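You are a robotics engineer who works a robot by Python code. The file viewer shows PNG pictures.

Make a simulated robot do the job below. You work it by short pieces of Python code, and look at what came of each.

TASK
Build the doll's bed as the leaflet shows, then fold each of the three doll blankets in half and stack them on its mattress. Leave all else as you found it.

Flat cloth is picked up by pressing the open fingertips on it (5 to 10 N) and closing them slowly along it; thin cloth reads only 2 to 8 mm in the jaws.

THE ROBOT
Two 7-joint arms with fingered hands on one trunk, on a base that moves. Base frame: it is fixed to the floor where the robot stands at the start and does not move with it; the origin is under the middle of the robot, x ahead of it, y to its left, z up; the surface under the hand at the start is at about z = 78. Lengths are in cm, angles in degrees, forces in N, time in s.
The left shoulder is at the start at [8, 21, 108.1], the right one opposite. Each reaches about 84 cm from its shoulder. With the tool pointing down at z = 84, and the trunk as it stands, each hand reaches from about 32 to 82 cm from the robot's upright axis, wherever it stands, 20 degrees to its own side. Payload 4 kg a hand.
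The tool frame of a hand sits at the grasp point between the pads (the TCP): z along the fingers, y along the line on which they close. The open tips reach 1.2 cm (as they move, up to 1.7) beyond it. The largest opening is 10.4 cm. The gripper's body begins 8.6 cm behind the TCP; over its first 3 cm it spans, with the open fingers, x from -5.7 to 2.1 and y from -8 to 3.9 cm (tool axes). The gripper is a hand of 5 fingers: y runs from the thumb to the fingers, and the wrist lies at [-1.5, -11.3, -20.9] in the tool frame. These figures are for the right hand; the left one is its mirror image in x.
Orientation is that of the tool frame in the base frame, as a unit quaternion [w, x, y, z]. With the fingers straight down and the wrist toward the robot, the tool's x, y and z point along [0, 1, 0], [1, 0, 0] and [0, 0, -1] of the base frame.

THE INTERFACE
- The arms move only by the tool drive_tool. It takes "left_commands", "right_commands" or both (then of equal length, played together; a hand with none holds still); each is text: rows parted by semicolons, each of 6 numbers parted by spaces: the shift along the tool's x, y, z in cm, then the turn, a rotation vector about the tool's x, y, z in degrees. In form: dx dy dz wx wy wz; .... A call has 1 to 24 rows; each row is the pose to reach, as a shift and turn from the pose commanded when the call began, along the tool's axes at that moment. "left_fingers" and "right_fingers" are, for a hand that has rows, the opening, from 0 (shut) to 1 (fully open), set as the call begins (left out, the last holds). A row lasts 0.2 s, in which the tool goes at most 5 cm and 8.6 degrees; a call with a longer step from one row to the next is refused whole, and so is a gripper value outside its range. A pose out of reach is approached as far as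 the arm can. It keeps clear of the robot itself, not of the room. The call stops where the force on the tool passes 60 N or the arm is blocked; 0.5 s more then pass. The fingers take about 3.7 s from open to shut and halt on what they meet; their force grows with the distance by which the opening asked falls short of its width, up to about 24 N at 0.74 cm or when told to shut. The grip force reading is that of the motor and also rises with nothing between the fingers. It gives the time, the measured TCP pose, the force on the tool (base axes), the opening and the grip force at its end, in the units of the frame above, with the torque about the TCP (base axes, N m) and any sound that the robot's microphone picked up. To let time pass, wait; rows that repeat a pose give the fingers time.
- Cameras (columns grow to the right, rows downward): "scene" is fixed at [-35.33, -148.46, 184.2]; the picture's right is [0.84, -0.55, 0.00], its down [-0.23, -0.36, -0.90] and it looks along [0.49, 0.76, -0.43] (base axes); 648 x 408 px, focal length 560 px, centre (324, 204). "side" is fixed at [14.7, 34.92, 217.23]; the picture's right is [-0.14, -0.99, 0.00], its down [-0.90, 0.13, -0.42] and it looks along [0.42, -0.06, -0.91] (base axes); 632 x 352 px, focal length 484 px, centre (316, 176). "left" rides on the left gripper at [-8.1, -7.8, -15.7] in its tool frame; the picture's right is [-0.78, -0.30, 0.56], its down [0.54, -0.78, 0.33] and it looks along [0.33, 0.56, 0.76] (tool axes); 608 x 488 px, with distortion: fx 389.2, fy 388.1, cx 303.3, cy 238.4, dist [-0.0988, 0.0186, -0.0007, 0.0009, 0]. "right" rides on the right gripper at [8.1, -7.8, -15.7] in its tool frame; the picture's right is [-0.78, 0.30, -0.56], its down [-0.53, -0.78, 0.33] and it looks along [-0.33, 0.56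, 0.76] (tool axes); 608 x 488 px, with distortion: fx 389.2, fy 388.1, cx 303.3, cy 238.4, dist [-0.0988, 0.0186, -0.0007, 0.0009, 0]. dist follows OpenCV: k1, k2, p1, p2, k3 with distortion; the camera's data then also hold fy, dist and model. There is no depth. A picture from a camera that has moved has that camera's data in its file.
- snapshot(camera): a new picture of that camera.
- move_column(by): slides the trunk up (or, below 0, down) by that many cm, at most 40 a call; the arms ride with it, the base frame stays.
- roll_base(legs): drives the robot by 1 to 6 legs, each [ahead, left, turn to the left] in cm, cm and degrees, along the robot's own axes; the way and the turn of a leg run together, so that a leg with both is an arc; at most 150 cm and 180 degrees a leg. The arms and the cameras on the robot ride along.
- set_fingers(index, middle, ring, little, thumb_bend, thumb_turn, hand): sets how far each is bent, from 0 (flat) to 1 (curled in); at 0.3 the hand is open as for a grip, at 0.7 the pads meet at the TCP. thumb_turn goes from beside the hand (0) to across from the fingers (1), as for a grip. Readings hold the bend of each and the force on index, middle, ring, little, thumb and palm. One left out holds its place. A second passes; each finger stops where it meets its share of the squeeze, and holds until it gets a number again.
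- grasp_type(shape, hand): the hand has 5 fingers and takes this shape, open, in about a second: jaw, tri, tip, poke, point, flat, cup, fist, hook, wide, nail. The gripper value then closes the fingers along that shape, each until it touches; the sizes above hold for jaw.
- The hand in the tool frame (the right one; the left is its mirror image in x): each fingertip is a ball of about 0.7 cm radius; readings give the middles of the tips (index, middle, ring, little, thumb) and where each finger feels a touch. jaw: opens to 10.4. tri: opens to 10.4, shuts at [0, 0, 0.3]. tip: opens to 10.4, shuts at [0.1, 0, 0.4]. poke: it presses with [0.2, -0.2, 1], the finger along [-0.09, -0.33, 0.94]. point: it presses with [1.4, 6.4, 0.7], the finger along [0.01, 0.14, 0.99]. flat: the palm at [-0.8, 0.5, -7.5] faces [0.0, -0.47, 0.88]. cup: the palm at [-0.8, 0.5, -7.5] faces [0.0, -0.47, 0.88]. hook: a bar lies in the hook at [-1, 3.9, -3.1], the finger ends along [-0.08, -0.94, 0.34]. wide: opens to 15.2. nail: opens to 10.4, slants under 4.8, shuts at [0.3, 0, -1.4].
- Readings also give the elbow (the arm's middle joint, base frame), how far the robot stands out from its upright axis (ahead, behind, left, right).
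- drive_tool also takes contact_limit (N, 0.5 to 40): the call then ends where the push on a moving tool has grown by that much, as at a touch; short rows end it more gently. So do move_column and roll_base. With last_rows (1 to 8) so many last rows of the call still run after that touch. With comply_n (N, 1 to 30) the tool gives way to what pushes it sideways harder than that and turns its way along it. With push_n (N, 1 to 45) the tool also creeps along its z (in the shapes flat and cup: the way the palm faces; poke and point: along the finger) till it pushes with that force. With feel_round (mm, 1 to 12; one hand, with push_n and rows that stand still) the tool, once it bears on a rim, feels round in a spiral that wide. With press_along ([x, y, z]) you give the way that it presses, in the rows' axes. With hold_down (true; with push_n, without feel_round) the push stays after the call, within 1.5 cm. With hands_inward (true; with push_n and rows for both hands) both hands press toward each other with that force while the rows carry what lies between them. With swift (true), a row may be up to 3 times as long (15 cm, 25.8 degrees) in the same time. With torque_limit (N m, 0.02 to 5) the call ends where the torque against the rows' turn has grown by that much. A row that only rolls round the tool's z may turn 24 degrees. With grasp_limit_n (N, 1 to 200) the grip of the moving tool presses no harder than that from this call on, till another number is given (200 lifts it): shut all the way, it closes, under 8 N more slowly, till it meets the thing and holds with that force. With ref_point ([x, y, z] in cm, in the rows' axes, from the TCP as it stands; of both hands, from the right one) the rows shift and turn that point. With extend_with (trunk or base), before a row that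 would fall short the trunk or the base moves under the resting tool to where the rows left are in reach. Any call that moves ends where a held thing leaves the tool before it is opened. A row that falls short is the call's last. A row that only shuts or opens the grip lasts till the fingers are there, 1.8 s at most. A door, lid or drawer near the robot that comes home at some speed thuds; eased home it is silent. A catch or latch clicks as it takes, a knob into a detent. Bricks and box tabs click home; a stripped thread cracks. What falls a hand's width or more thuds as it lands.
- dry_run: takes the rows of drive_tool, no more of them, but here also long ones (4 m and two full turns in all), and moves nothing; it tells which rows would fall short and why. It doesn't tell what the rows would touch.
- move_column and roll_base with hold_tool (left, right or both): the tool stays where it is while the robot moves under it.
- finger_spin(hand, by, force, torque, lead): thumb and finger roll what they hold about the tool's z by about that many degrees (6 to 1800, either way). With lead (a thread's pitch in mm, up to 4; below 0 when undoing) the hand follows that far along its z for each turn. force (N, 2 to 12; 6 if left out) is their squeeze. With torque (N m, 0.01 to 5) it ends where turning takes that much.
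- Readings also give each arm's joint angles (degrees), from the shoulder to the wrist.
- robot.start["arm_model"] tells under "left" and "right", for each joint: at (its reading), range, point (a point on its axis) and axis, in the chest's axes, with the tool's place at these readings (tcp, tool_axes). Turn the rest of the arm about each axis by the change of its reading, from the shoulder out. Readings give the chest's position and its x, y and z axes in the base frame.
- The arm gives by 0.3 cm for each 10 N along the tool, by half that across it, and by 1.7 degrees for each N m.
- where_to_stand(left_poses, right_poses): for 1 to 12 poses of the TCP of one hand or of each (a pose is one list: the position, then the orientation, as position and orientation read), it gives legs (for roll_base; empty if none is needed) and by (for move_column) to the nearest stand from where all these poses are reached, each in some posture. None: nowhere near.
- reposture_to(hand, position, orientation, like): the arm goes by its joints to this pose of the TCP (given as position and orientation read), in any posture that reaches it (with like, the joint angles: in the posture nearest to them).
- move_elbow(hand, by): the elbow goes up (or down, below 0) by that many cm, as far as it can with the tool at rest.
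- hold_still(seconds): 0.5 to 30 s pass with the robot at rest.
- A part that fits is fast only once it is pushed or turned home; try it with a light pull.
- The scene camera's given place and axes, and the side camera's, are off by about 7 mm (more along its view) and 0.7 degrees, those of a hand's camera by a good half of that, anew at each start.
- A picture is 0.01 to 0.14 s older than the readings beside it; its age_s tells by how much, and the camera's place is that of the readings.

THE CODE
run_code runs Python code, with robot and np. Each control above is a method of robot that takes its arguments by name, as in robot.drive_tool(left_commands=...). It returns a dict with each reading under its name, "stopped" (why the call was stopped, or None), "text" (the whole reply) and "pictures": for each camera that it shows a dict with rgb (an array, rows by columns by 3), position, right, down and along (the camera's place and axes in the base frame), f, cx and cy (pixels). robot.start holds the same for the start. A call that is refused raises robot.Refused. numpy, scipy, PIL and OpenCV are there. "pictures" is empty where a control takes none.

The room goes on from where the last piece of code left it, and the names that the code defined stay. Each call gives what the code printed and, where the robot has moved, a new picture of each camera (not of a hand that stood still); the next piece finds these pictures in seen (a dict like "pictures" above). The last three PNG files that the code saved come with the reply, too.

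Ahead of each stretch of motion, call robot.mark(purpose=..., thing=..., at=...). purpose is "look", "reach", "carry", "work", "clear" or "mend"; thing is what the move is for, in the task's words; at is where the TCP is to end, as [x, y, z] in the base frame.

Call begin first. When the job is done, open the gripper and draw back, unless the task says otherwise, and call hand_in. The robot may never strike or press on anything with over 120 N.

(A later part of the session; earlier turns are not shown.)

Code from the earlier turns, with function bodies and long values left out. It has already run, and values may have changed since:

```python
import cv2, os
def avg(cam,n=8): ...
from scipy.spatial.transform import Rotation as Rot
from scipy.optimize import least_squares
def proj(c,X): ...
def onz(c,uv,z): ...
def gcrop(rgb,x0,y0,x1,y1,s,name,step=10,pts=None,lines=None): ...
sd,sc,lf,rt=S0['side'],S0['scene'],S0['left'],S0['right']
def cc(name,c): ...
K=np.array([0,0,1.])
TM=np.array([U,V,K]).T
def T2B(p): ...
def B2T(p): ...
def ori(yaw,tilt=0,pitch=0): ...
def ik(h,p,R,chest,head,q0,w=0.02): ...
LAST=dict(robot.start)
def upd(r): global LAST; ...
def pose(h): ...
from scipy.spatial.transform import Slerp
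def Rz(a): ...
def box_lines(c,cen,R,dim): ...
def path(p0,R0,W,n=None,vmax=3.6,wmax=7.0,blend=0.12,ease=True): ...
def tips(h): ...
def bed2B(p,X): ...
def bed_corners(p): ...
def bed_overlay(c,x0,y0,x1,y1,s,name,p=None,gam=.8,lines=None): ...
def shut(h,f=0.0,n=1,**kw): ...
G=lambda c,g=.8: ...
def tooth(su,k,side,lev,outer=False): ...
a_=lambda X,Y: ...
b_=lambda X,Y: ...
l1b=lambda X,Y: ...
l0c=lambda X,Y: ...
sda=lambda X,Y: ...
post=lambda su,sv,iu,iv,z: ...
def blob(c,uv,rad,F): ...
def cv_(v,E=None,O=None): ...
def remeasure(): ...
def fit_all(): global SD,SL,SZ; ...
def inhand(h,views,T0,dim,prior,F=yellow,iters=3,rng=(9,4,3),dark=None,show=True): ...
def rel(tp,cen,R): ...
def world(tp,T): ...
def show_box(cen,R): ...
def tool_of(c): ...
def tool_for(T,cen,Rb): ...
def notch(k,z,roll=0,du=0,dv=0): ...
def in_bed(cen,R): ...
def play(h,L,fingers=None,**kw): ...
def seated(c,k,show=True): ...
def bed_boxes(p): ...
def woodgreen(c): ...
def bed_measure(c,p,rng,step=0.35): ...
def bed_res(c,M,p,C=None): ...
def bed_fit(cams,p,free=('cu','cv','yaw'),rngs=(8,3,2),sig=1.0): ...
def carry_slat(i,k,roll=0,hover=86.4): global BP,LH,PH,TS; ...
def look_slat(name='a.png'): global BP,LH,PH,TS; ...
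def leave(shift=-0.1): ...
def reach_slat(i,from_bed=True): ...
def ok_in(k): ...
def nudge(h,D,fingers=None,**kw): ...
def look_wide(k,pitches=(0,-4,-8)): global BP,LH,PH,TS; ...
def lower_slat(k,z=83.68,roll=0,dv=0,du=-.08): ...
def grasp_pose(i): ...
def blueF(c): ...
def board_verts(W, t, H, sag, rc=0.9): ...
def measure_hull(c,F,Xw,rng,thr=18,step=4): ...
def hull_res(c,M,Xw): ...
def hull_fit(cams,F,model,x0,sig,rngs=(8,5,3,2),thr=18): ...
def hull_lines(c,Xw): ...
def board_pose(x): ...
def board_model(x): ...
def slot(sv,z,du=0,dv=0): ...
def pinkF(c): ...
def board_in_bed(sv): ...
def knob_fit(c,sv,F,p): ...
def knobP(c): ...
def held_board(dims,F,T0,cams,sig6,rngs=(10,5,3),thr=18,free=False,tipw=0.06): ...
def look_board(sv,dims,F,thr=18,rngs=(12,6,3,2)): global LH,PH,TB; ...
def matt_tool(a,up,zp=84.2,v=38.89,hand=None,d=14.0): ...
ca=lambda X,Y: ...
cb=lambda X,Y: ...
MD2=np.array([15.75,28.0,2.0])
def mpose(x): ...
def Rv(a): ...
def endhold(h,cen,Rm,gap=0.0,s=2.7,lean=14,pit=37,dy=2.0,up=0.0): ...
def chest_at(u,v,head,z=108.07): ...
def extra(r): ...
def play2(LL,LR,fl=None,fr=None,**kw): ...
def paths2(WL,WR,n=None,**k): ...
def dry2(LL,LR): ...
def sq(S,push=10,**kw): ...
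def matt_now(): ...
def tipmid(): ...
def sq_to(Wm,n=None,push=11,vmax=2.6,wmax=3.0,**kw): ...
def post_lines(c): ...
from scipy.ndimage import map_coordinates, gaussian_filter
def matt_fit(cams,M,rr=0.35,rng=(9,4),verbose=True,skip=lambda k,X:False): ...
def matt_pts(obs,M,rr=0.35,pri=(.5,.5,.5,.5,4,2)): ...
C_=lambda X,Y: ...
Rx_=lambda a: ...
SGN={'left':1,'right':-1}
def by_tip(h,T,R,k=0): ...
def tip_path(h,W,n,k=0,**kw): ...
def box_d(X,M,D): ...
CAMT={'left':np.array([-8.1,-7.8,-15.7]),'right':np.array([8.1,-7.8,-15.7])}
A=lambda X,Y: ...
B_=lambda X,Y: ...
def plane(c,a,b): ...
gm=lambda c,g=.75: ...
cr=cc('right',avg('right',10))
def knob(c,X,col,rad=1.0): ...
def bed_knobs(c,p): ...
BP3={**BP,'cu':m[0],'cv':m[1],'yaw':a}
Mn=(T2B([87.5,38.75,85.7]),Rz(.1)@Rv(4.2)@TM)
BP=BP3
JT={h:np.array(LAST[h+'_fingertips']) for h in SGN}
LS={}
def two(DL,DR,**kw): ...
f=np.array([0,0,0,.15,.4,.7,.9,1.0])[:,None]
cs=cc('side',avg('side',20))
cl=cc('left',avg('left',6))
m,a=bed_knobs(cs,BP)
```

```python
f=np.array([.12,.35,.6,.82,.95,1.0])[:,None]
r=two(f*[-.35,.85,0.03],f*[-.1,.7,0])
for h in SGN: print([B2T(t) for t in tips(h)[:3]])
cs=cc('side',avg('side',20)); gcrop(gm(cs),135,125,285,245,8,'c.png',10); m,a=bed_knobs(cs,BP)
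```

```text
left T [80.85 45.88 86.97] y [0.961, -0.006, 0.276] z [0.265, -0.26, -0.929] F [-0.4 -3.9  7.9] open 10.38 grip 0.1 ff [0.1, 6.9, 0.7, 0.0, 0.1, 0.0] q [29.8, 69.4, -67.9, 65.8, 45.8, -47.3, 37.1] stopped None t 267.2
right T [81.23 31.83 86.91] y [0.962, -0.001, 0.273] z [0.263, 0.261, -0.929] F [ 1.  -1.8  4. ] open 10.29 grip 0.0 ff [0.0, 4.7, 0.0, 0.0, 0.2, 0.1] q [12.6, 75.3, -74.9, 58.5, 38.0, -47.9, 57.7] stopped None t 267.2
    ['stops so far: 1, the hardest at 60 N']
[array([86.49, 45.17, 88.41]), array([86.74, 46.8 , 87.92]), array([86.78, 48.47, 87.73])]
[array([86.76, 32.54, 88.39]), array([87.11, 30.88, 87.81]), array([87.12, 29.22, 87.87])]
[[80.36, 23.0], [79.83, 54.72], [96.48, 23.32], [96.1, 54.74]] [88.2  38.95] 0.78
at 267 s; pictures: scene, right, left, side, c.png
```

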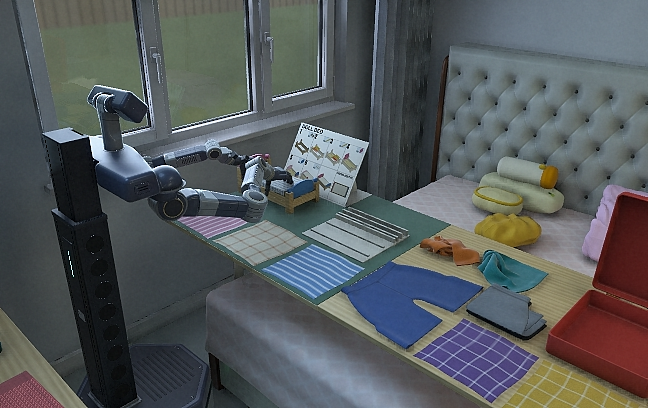

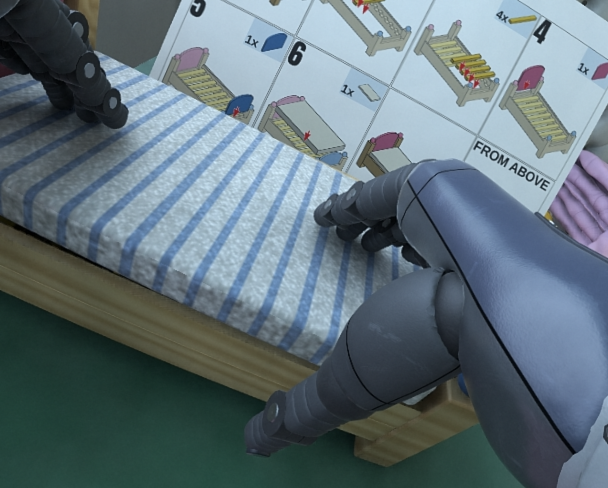

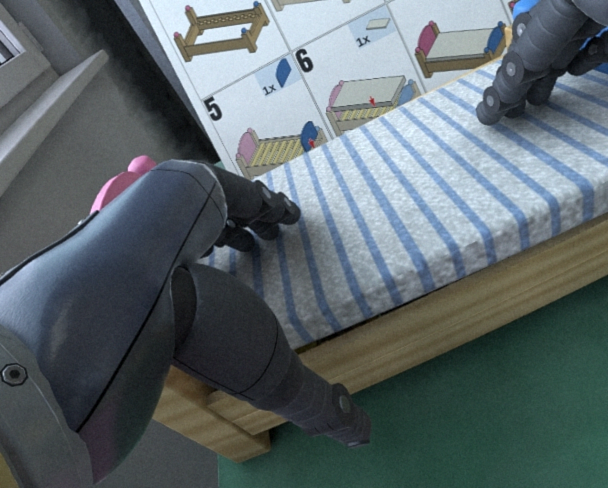

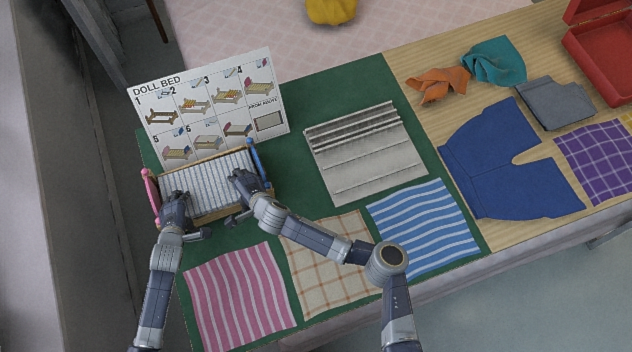

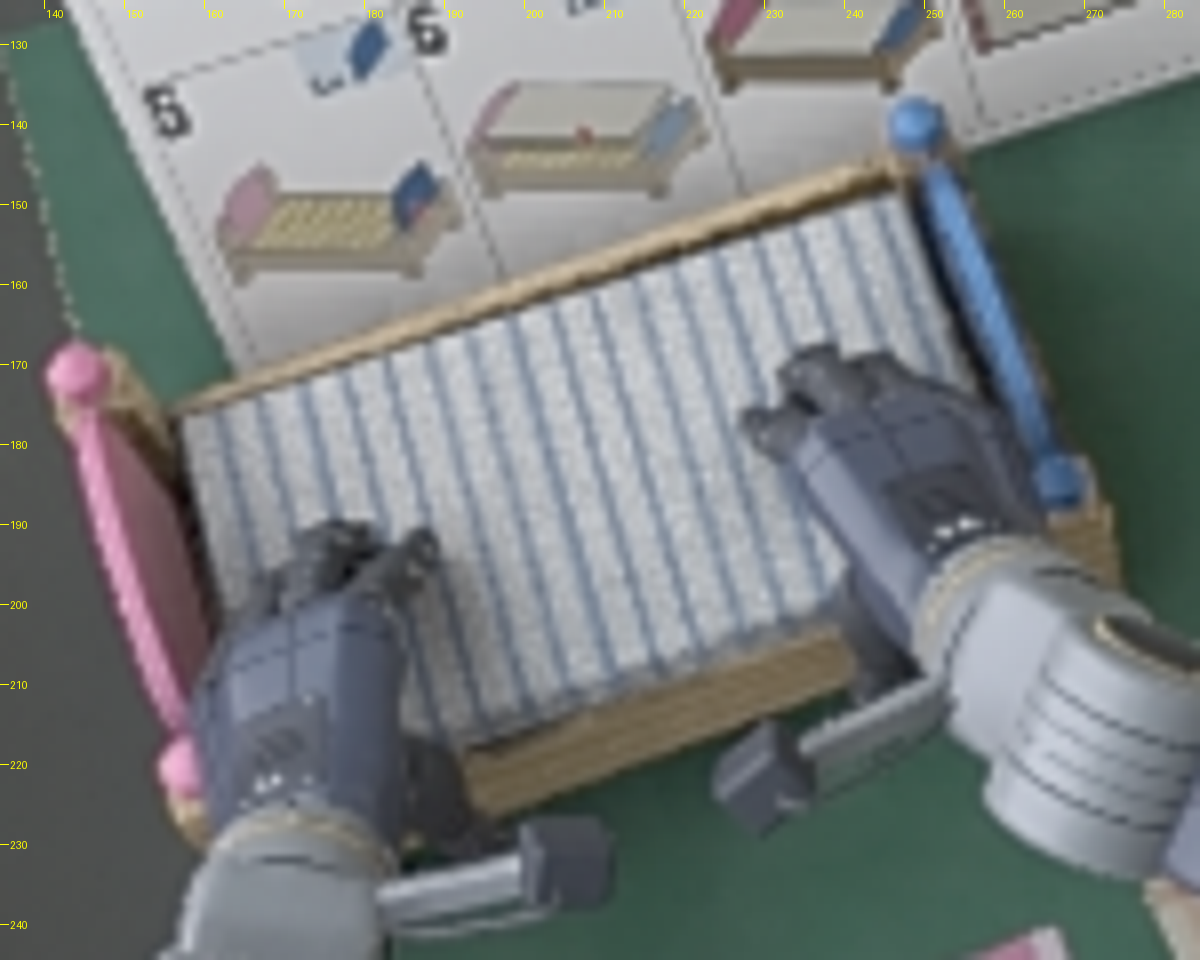

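```python
cl=cc('left',avg('left',10)); cr=cc('right',avg('right',10))
Mn=(T2B([87.7,38.85,85.85]),Rz(-.9)@Rv(4.2)@TM)
bed_overlay(cl,140,120,608,488,2.6,'a.png',gam=.7)
bed_overlay(cr,0,120,500,488,2.4,'b.png',gam=.7)
print(LAST['left_touch'],LAST['right_touch'],LAST['left_fingertips'],LAST['right_fingertips'])
```

```text
[None, [1.51, 6.2, 1.05], [2.87, 5.68, 0.57], None, None] [None, [-1.45, 6.2, 1.09], None, None, None] [[-0.61, 5.83, 0.34], [1.11, 5.92, 0.44], [2.77, 5.9, 0.19], [4.3, 5.69, -1.92], [-0.01, -5.89, 0.17]] [[0.68, 5.72, 0.27], [-1.1, 5.9, 0.47], [-2.68, 5.93, -0.02], [-4.3, 5.51, -1.82], [-0.03, -6.06, 0.12]]
at 267 s; pictures: a.png, b.png
```

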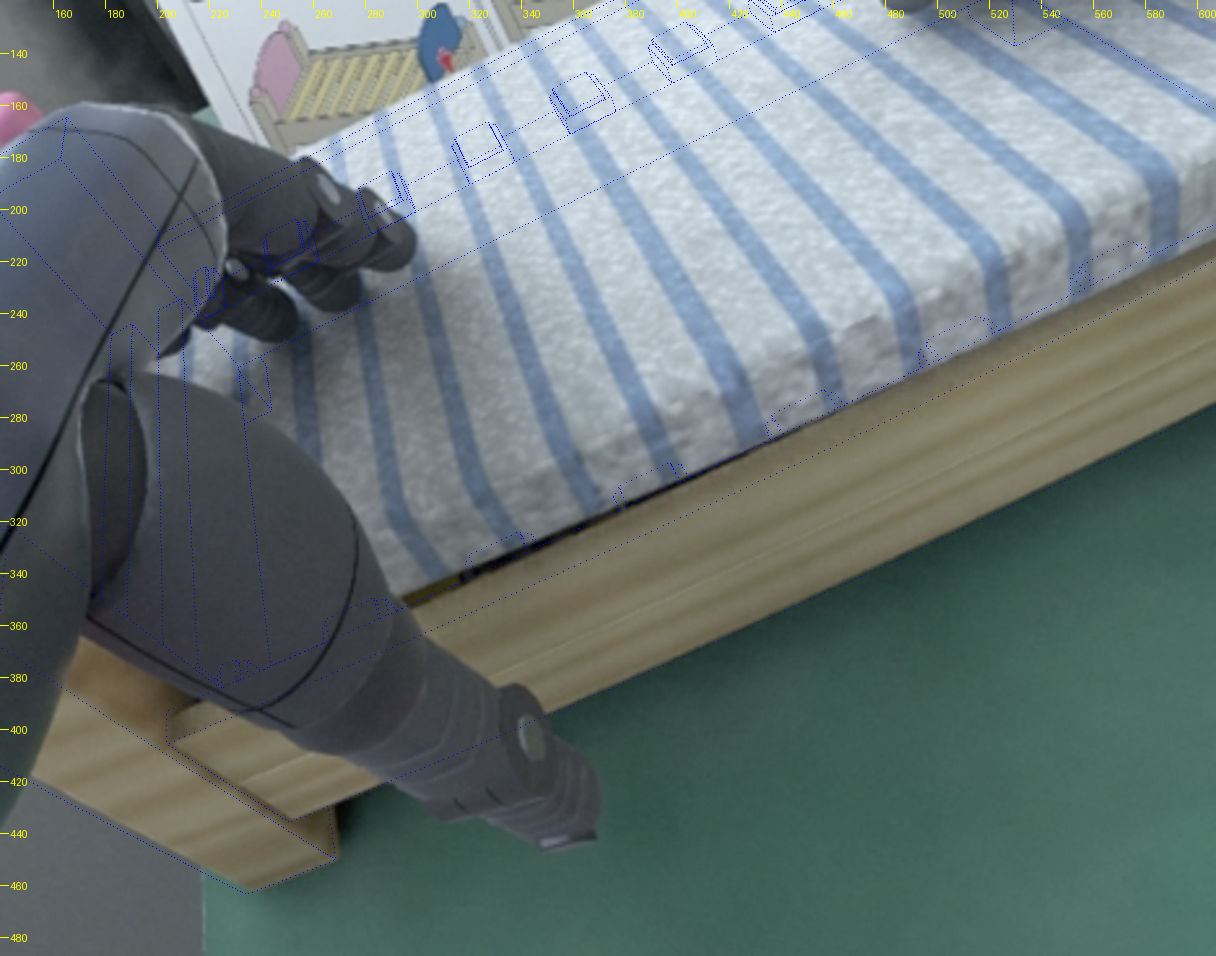

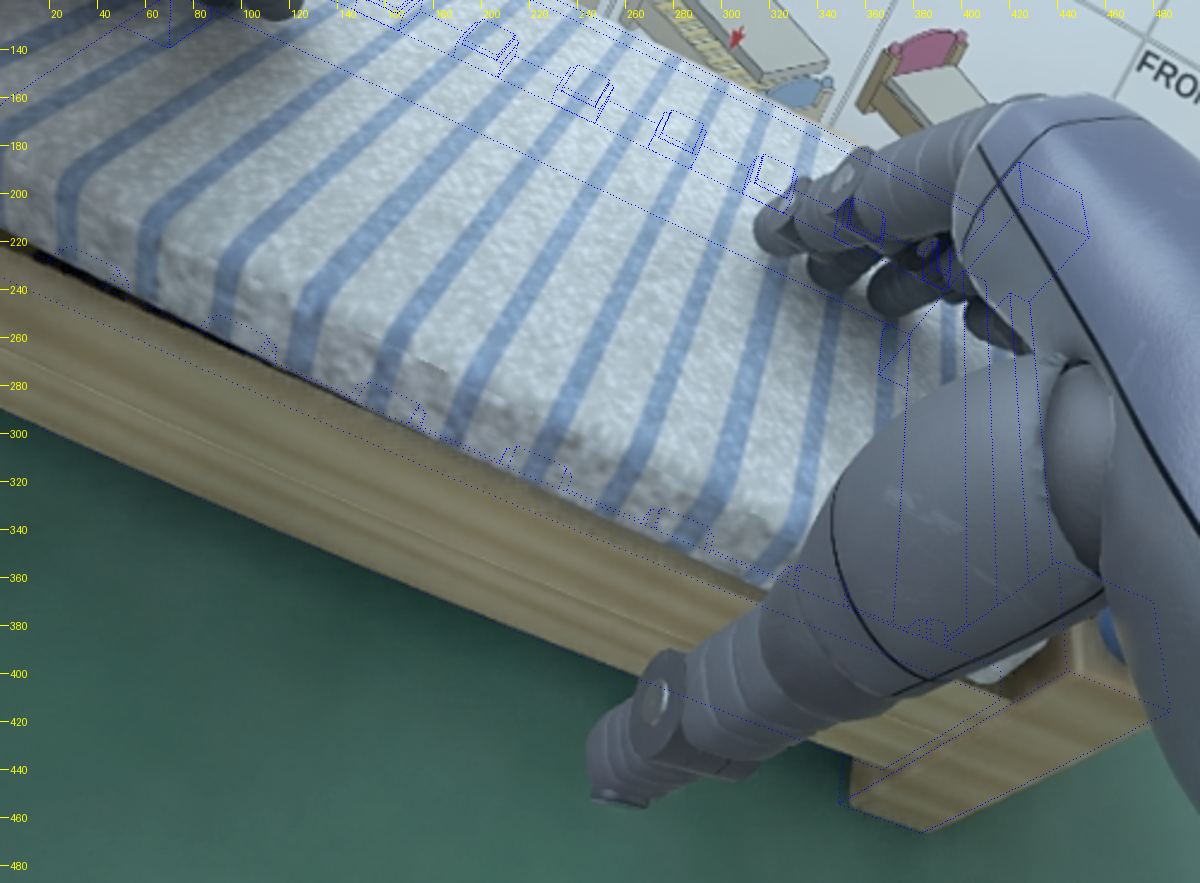

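```python
JT={h:np.array(LAST[h+'_fingertips']) for h in SGN}
RD=ori(0,4,-38); R0=pose('right')[1]; sl=Slerp([0,1],Rot.from_matrix([R0,RD]))
LR=tip_path('right',[([86.8,30.8,89.0],sl(.1).as_matrix()),([84.5,30.2,89.3],sl(.9).as_matrix()),([84.3,30.1,88.25],RD)],9,k=1,vmax=1.5,wmax=4,blend=.08)
pl,Rl=pose('left'); LL=path(pl,Rl,[(pl+T2B([-.5,0,2.0]),Rl),(T2B([70,50.5,91]),ori(0,-12,-8))],n=9)
print([B2T(p+R@JT['right'][4]).round(1).tolist() for p,R in LR]); print([B2T(p+R@JT['left'][2]).round(1).tolist() for p,R in LL])
print([round(float(np.linalg.norm(a[0]+a[1]@CAMT['left']-b[0]-b[1]@CAMT['right'])),1) for a,b in zip(LL,LR)])
robot.mark(purpose='mend',thing='mattress',at=[float(x) for x in LR[-1][0]])
r=play2(LL,LR)
down=lambda h:[float(x) for x in pose(h)[1].T@(-K)]
r=play('right',[pose('right')]*4,push_n=6,press_along=down('right'))
print([B2T(t) for t in tips('right')],r.get('right_touch'),r['right_fingertips'],B2T(r['right_elbow']))
cs=cc('side',avg('side',20)); gcrop(gm(cs),135,125,285,245,8,'c.png',10)
```

```text
[[75.3, 31.8, 85.5], [75.2, 31.8, 85.6], [75.0, 31.7, 85.0], [74.8, 31.7, 84.4], [74.7, 31.5, 83.8], [74.6, 31.4, 83.2], [74.6, 31.3, 82.6], [74.6, 31.2, 81.7], [74.6, 31.1, 81.2]]
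[[86.6, 48.5, 88.5], [85.9, 48.7, 89.6], [84.3, 49.4, 90.0], [82.5, 50.2, 90.2], [80.8, 51.0, 90.4], [79.0, 51.8, 90.7], [77.4, 52.5, 90.9], [76.4, 53.0, 91.0], [75.9, 53.2, 91.1]]
[6.5, 6.6, 7.5, 8.8, 10.3, 12.0, 13.7, 15.3, 16.1]
left T [70.02 50.73 90.68] y [0.993, 0.009, 0.118] z [0.118, -0.206, -0.972] F [ 1.5  0.1 -0.4] open 10.41 grip 0.1 ff [0.0, 0.0, 0.0, 0.0, 0.0, 0.1] q [45.0, 72.1, -67.6, 89.7, 52.2, -69.5, 41.2] stopped None t 269.6
right T [79.26 31.39 84.81] y [0.795, 0.002, 0.607] z [0.605, 0.077, -0.792] F [ 1.6 -0.1  3.4] open 10.32 grip 0.1 ff [0.3, 0.4, 0.0, 0.0, 0.0, 0.0] q [15.2, 64.8, -84.0, 71.7, -8.4, -52.9, 84.9] stopped None t 269.6
    ['stops so far: 1, the hardest at 60 N']
right T [79.25 31.42 84.64] y [0.793, 0.001, 0.609] z [0.608, 0.077, -0.791] F [0.3 0.3 4.7] open 10.38 grip 0.2 ff [0.7, 2.3, 0.0, 0.1, 0.0, 0.1] q [15.1, 64.4, -84.1, 71.5, -9.2, -52.7, 85.3] stopped None t 270.9
    ['stops so far: 1, the hardest at 60 N']
[array([84.12, 32.04, 88.06]), array([84.24, 30.4 , 87.94]), array([84.06, 28.75, 88.11]), array([82.71, 27.  , 89.18]), array([74.52, 31.39, 80.85])] [[0.61, 5.37, 0.63], [-1.16, 5.58, 0.8], None, None, None] [[0.59, 5.95, 0.31], [-1.06, 5.97, 0.35], [-2.68, 5.93, -0.02], [-4.3, 5.51, -1.82], [-0.03, -6.06, 0.12]] [41.92  2.47 94.9 ]
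at 271 s; pictures: scene, right, left, side, c.png
```

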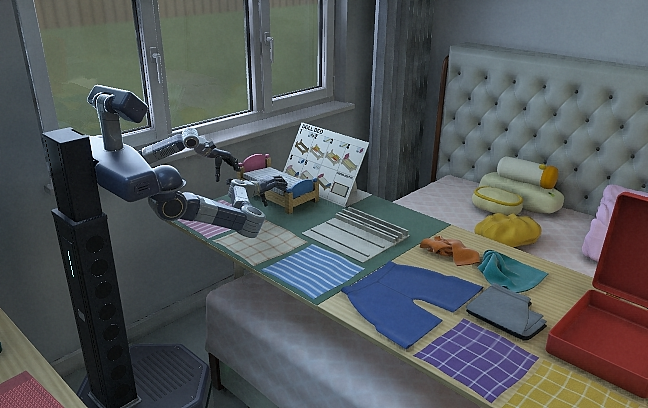

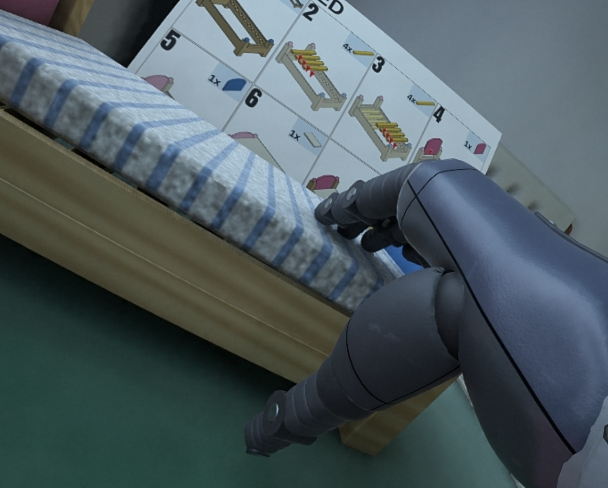

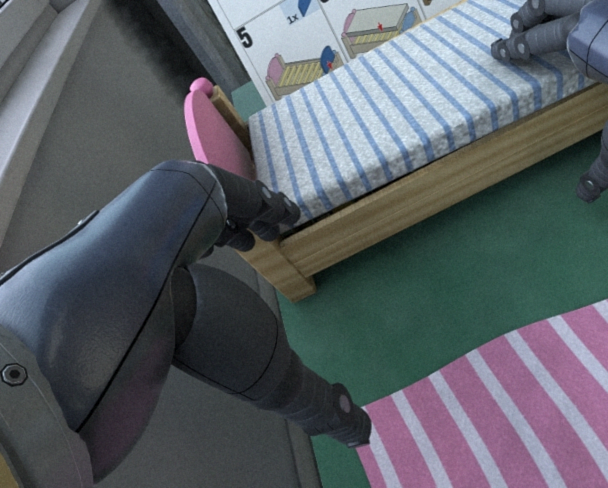

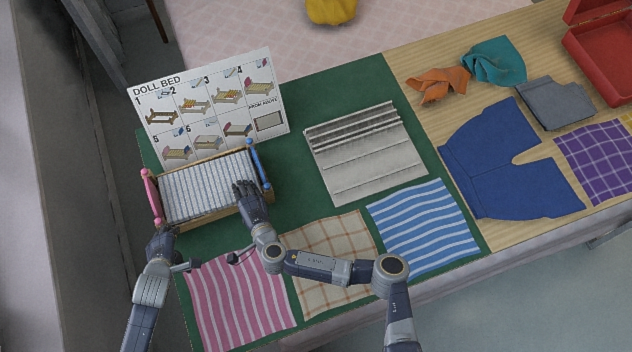

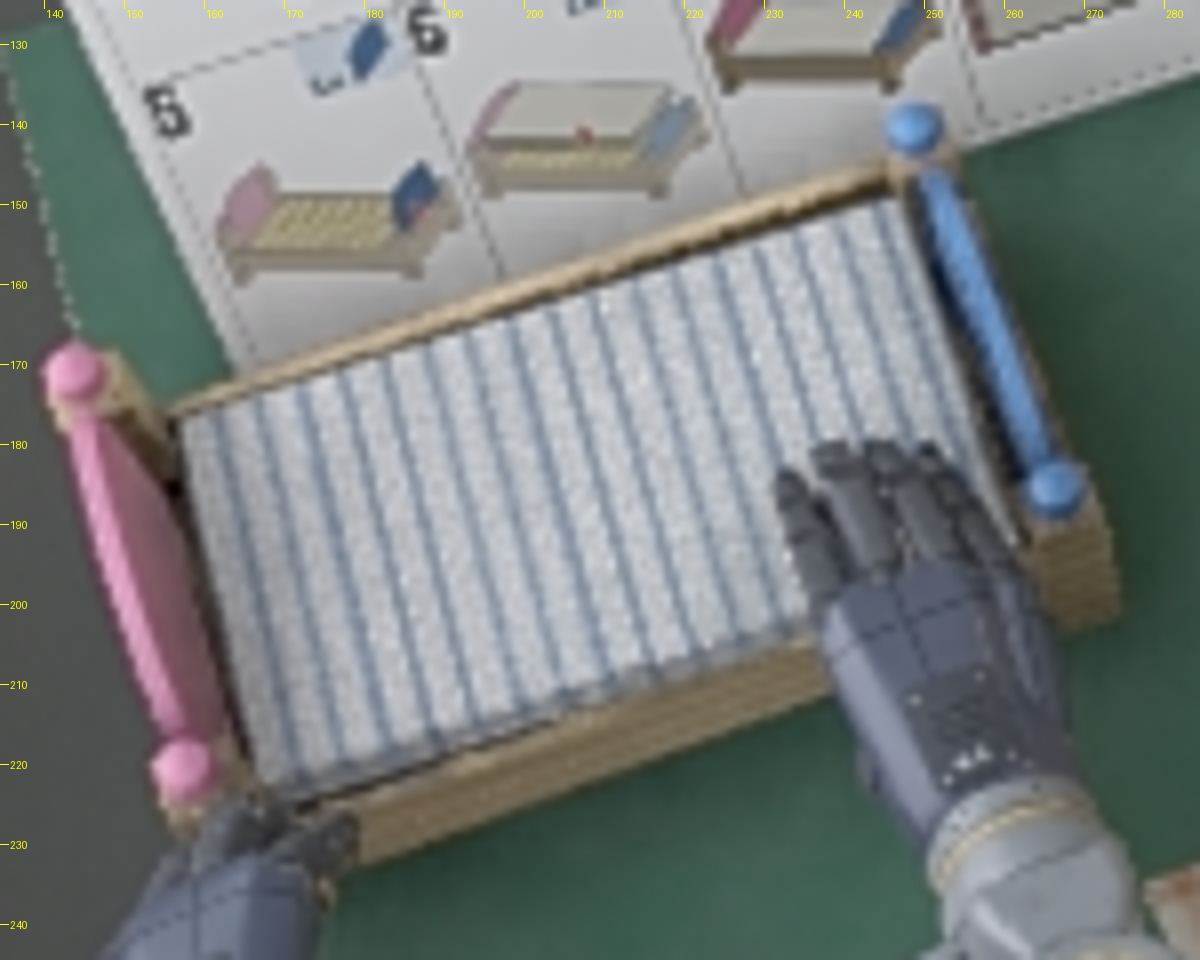

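```python
cs0=cs
p0,R0=pose('right')
r=play('right',[(p0+T2B([0,.65*f,0]),R0) for f in (.1,.3,.55,.8,.95,1)],push_n=6,press_along=down('right'))
print([B2T(t) for t in tips('right')[:3]],r.get('right_touch'))
cs=cc('side',avg('side',20)); gcrop(gm(cs),135,125,285,245,8,'c.png',10); m,a=bed_knobs(cs,BP)
def shift(a,b,x0,y0,x1,y1):
    A_=cv2.cvtColor(a['rgb'],cv2.COLOR_RGB2GRAY).astype(np.float32); B2=cv2.cvtColor(b['rgb'],cv2.COLOR_RGB2GRAY).astype(np.float32)
    yy,xx=np.mgrid[y0:y1,x0:x1]
    s=least_squares(lambda d:(map_coordinates(B2,[yy+d[1],xx+d[0]],order=3)-A_[y0:y1,x0:x1]).ravel(),[0.,0.],diff_step=None,x_scale=1,jac='3-point',method='trf') if False else None
    best=min(((np.sum((map_coordinates(B2,[yy+dy,xx+dx],order=1)-A_[y0:y1,x0:x1])**2),dx,dy) for dx in np.arange(-3,3.01,.1) for dy in np.arange(-4,4.01,.1)))
    c=np.array([(x0+x1)/2,(y0+y1)/2]); return (B2T(np.array(onz(a,c+best[1:],86.5)).reshape(-1))-B2T(np.array(onz(a,c,86.5)).reshape(-1))).round(2)
print('far right',shift(cs0,cs,228,151,246,166),'far left',shift(cs0,cs,160,175,180,190),'near left',shift(cs0,cs,170,205,190,221))
```

```text
right T [79.31 31.71 84.6 ] y [0.79, -0.006, 0.613] z [0.612, 0.071, -0.787] F [ 0.  -2.2  6. ] open 10.18 grip 0.1 ff [0.4, 4.0, 0.1, 0.0, 0.1, 0.0] q [14.1, 64.3, -83.7, 70.7, -9.7, -53.3, 85.8] stopped None t 272.4
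    ['stops so far: 1, the hardest at 60 N']
[array([84.18, 32.29, 88.04]), array([84.37, 30.52, 87.86]), array([84.09, 29.  , 88.09])] [[0.61, 5.5, 0.74], [-1.14, 5.63, 0.72], None, None, None]
[[80.27, 23.28], [79.82, 54.75], [96.36, 23.49], [96.16, 54.87]] [88.15 39.1 ] 0.6
far right [0.01 0.03 0.  ] far left [-0.02  0.04  0.  ] near left [0.01 0.03 0.  ]
at 272 s; pictures: scene, right, side, c.png
```

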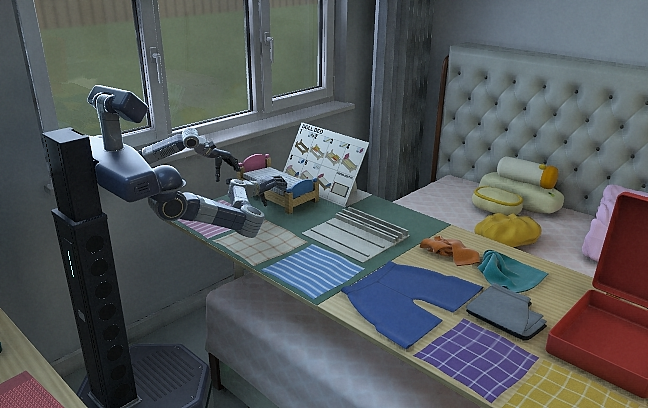

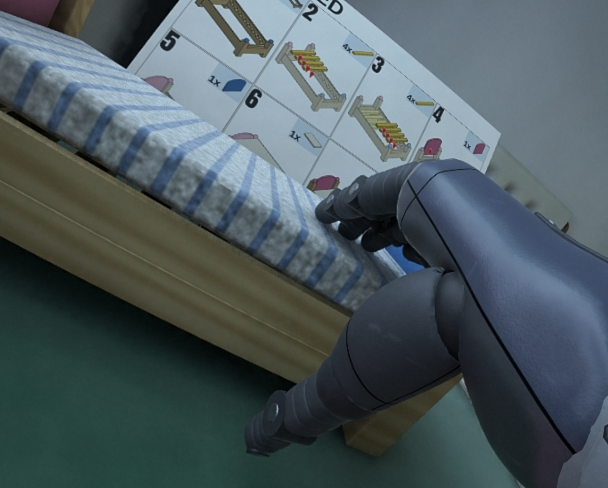

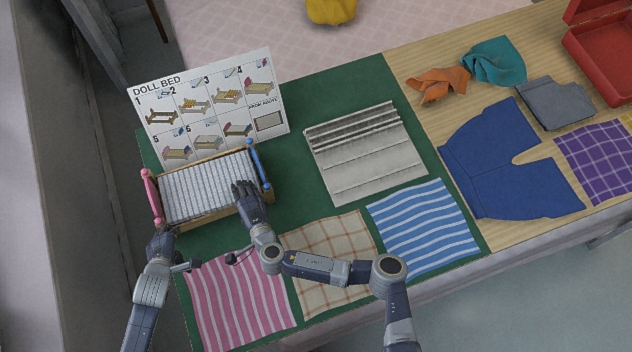

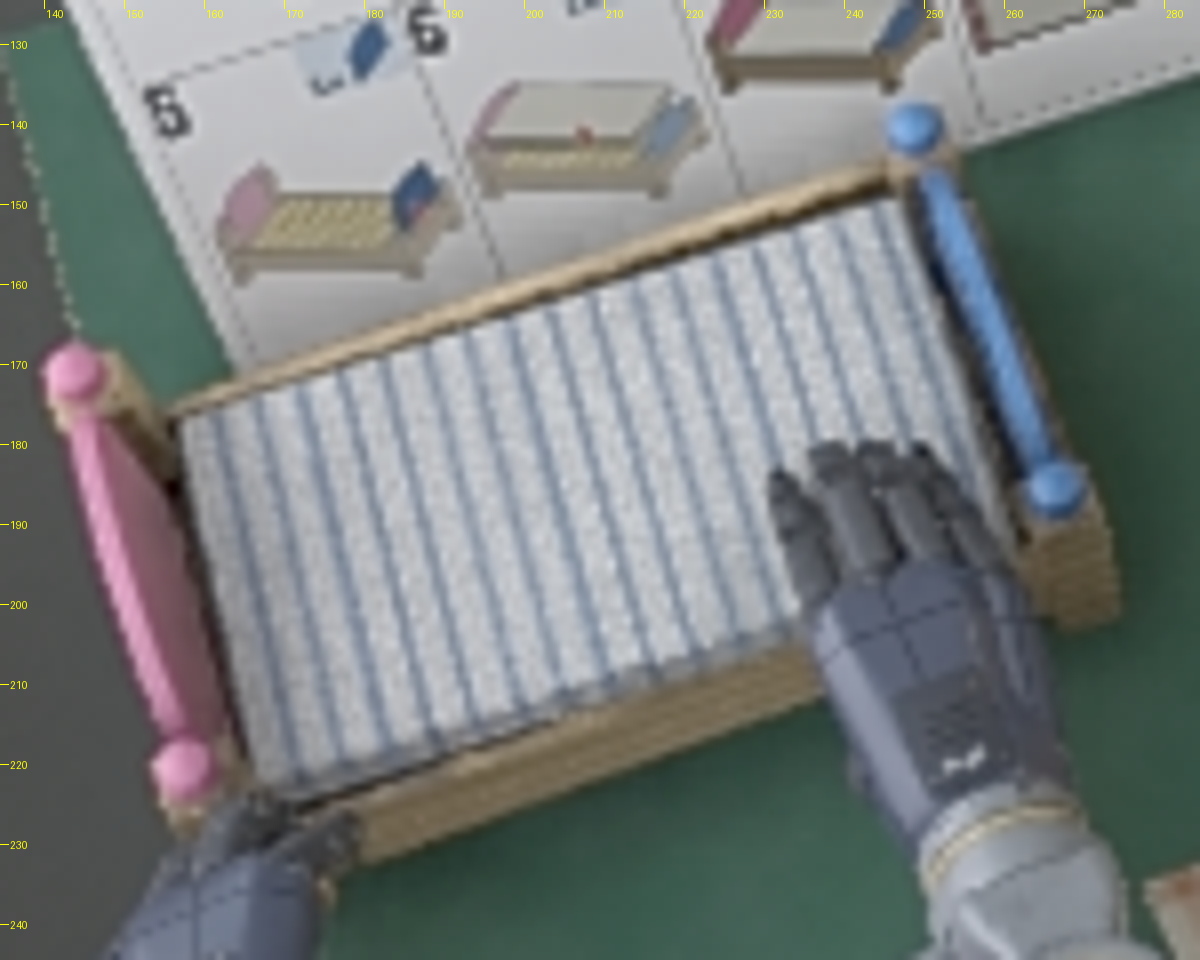

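```python
p0,R0=pose('right')
r=play('right',[(p0+T2B([0,.8*f,0]),R0) for f in (.12,.32,.55,.78,.94,1)],push_n=6,press_along=down('right'))
print([B2T(t) for t in tips('right')[:3]],r.get('right_touch'))
cs=cc('side',avg('side',20)); gcrop(gm(cs),135,125,285,245,8,'c.png',10); m,a=bed_knobs(cs,BP)
print('far right',shift(cs0,cs,228,151,246,166),'far left',shift(cs0,cs,160,175,180,190),'near left',shift(cs0,cs,170,205,190,221))
```

```text
right T [79.35 32.34 84.61] y [0.787, -0.01, 0.616] z [0.616, 0.064, -0.785] F [-0.  -4.6  6.3] open 10.41 grip 0.1 ff [0.4, 4.9, 0.1, 0.1, 0.1, 0.0] q [12.4, 64.2, -83.2, 69.7, -10.4, -54.2, 86.2] stopped None t 273.9
    ['stops so far: 1, the hardest at 60 N']
[array([84.2 , 32.89, 88.07]), array([84.25, 31.21, 87.84]), array([84.09, 29.61, 88.13])] [[0.56, 5.48, 0.72], [-1.13, 5.57, 0.8], None, None, None]
[[80.2, 23.27], [79.82, 54.75], [96.33, 23.5], [96.15, 54.84]] [88.12 39.09] 0.53
far right [0.01 0.03 0.  ] far left [-0.02  0.04  0.  ] near left [0.01 0.03 0.  ]
at 274 s; pictures: scene, right, side, c.png
```

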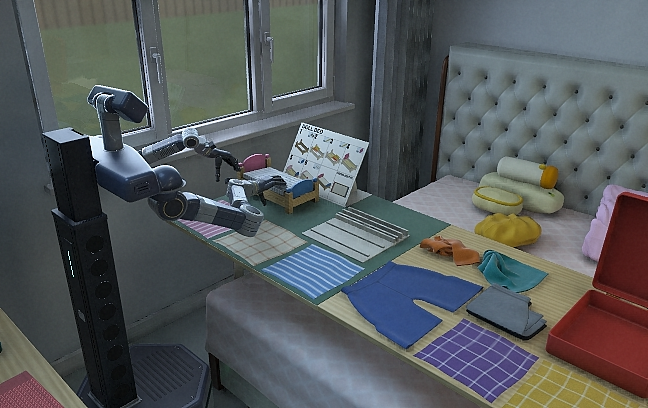

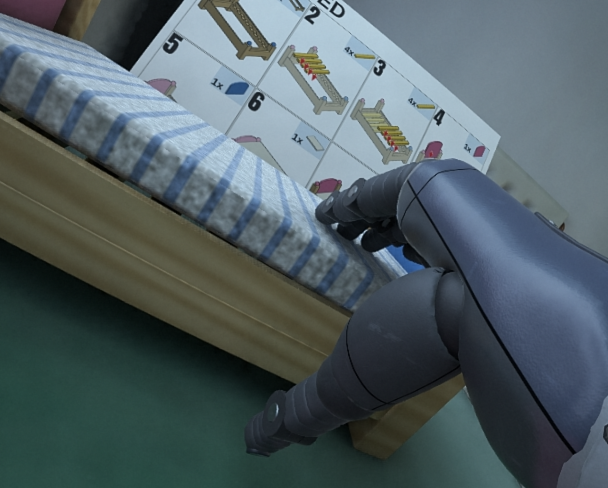

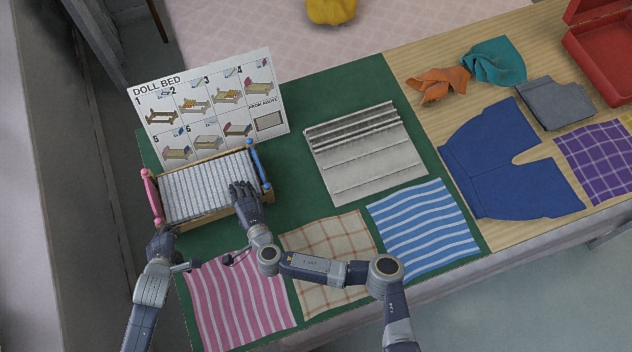

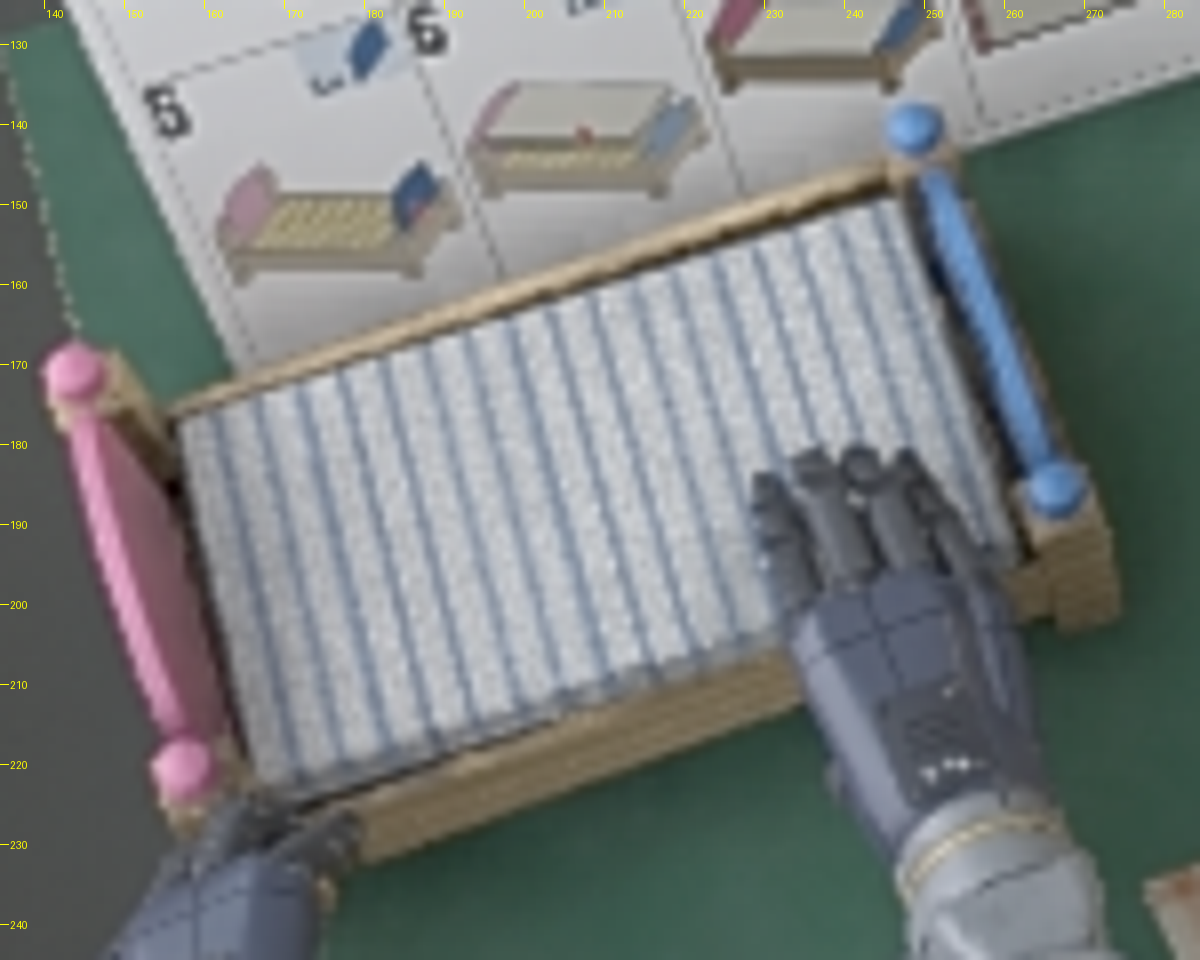

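```python
JT['right']=np.array(LAST['right_fingertips'])
RP={h:Rz(.5)@ori(0,-15*SGN[h],-15) for h in SGN}
R0=pose('right')[1]; sl=Slerp([0,1],Rot.from_matrix([R0,RP['right']]))
LR=tip_path('right',[([84.1,30.6,89.6],R0),([78,30,90.2],sl(.6).as_matrix()),([75,30,88.3],RP['right'])],9,k=1,vmax=2.0,wmax=4,blend=.05)
robot.mark(purpose='mend',thing='mattress',at=[float(x) for x in LR[-1][0]])
r=play('right',LR)
r=upd(robot.grasp_type(shape='hook',hand='left')); print(r['left_fingertips'],r['left_bend'],r['left_opening'])
cs=cc('side',avg('side',20)); gcrop(gm(cs),135,125,285,245,8,'c.png',10); m,a=bed_knobs(cs,BP)
```

```text
right T [69.11 31.19 87.29] y [0.968, 0.022, 0.25] z [0.236, 0.261, -0.936] F [0.6 1.2 0.4] open 10.24 grip 0.1 ff [0.0, 0.1, 0.0, 0.0, 0.0, 0.0] q [25.6, 67.8, -76.7, 91.6, 28.8, -65.1, 67.3] stopped None t 275.9
    ['stops so far: 1, the hardest at 60 N']
[[-0.76, 3.51, -1.41], [1.12, 3.97, -0.69], [2.84, 3.22, -1.56], [4.71, 2.32, -2.92], [-4.85, 4.9, -4.17]] [0.56, 0.48, 0.56, 0.65, 0.77, 0.15] 4.0
[[80.16, 23.35], [80.04, 54.84], [96.33, 23.5], [96.4, 54.87]] [88.23 39.14] 0.11
at 278 s; pictures: scene, right, left, side, c.png
```

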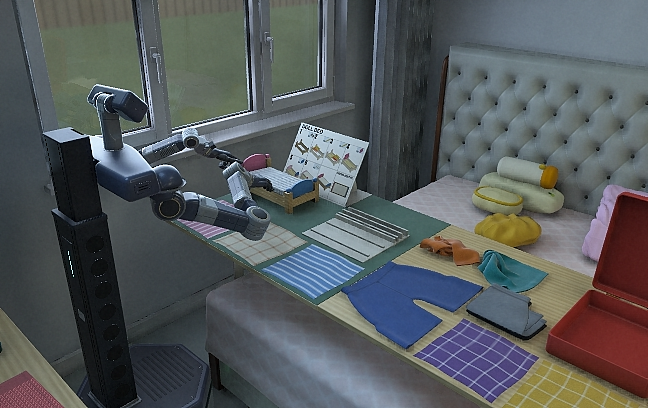

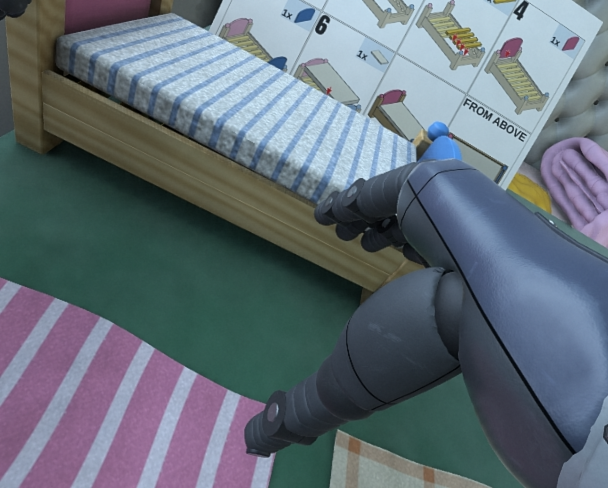

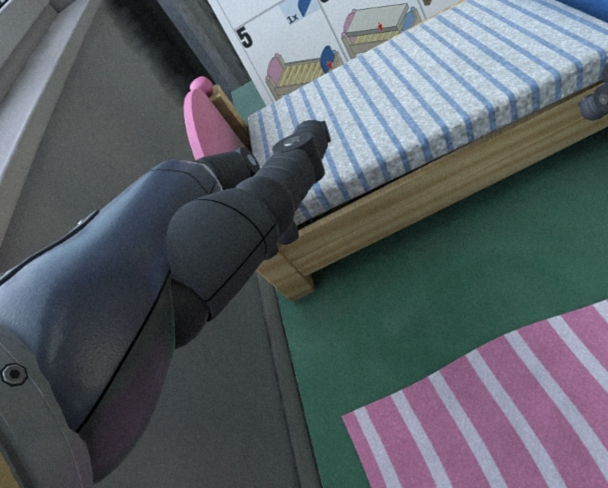

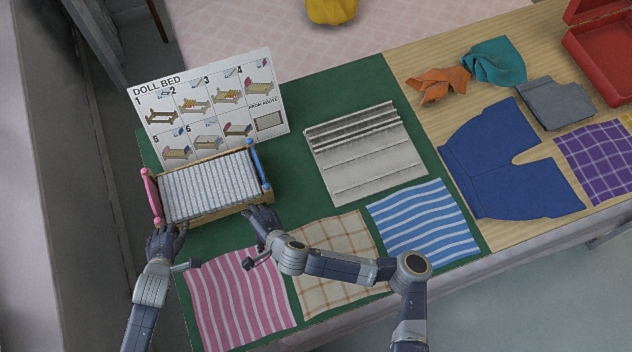

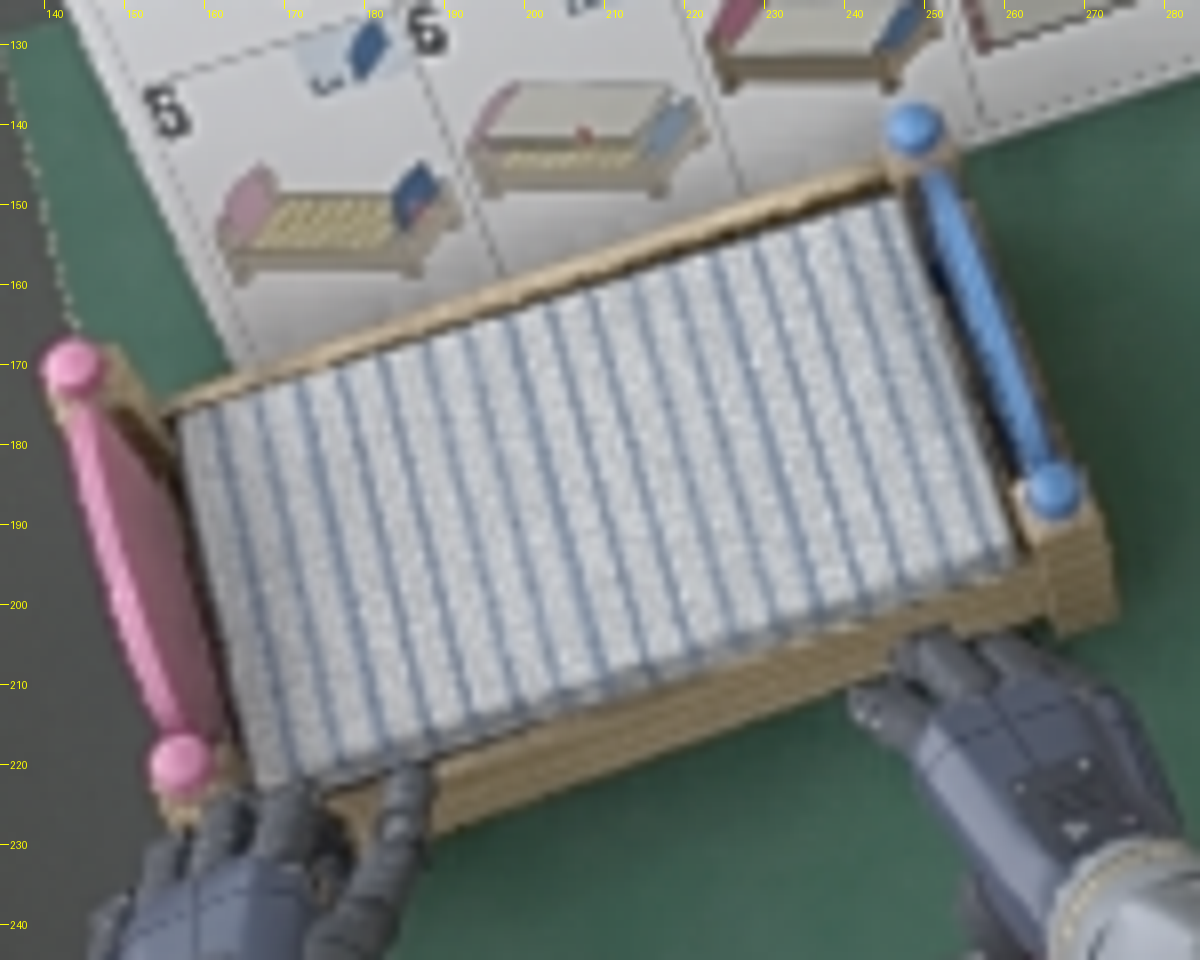

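```python
BP={**BP,'cu':88.23,'cv':39.14,'yaw':0.1}; MD2=np.array([15.75,28.1,2.4])
Mn=(T2B([87.65,38.95,85.93]),Rz(-1.9)@Rv(3.9)@TM)
gcrop(gm(cs),135,125,285,245,8,'c.png',10,lines=box_lines(cs,*Mn,MD2))
cr=cc('right',avg('right',6)); bed_overlay(cr,0,0,500,300,2.3,'b.png',lines=box_lines(cr,*Mn,MD2))
JT['left']=np.array(LAST['left_fingertips'])
ch=np.array(LAST['chest position']); hd=LAST['robot x, y, heading'][2]
for pit,til in ((-32,10),(-36,10),(-38,12),(-40,13)):
    R=ori(0,til,pit); p,_=by_tip('left',[96.9,46.0,86.15],R); T=p+JT['left']@R.T
    print(pit,til,B2T(T).round(2).tolist() if False else [B2T(t).round(1).tolist() for t in T],(box_d(T,Mn,MD2)-.7).round(2),'thenar',(box_d(p+R@[-3,-1,-9],Mn,MD2)-1.8).round(2),'body',box_d(p+R@[0,-5.2,-12.9],Mn,MD2).round(2),
          [round(ik('left',p,R,ch+K*dz,hd,np.array([15,80,-60,30,45,-30,30.]))[1],2) for dz in (0,-5,-10)])
```

```text
-32 10 [[96.9, 46.0, 86.2], [97.5, 48.0, 86.1], [96.2, 49.5, 86.7], [94.6, 51.1, 87.6], [97.0, 41.5, 88.6]] [ 0.4   0.93 -0.39  0.2   1.7 ] thenar 0.94 body 3.8 [np.float64(0.0), np.float64(0.0), np.float64(0.0)]
-36 10 [[96.9, 46.0, 86.2], [97.5, 48.0, 86.1], [96.2, 49.5, 86.6], [94.5, 51.1, 87.4], [96.8, 41.5, 88.6]] [ 0.4   0.93 -0.43  0.03  1.62] thenar 0.38 body 2.83 [np.float64(0.0), np.float64(0.0), np.float64(0.0)]
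-38 12 [[96.9, 46.0, 86.2], [97.5, 48.0, 86.2], [96.1, 49.5, 86.7], [94.4, 51.0, 87.5], [96.9, 41.4, 88.5]] [ 0.4   0.89 -0.5   0.07  1.51] thenar 0.01 body 2.3 [np.float64(0.01), np.float64(0.0), np.float64(0.0)]
-40 13 [[96.9, 46.0, 86.2], [97.4, 48.0, 86.2], [96.1, 49.5, 86.7], [94.3, 51.0, 87.5], [96.8, 41.4, 88.4]] [ 0.4   0.86 -0.54  0.04  1.44] thenar -0.32 body 1.79 [np.float64(0.01), np.float64(0.0), np.float64(0.0)]
at 278 s; pictures: c.png, b.png
```

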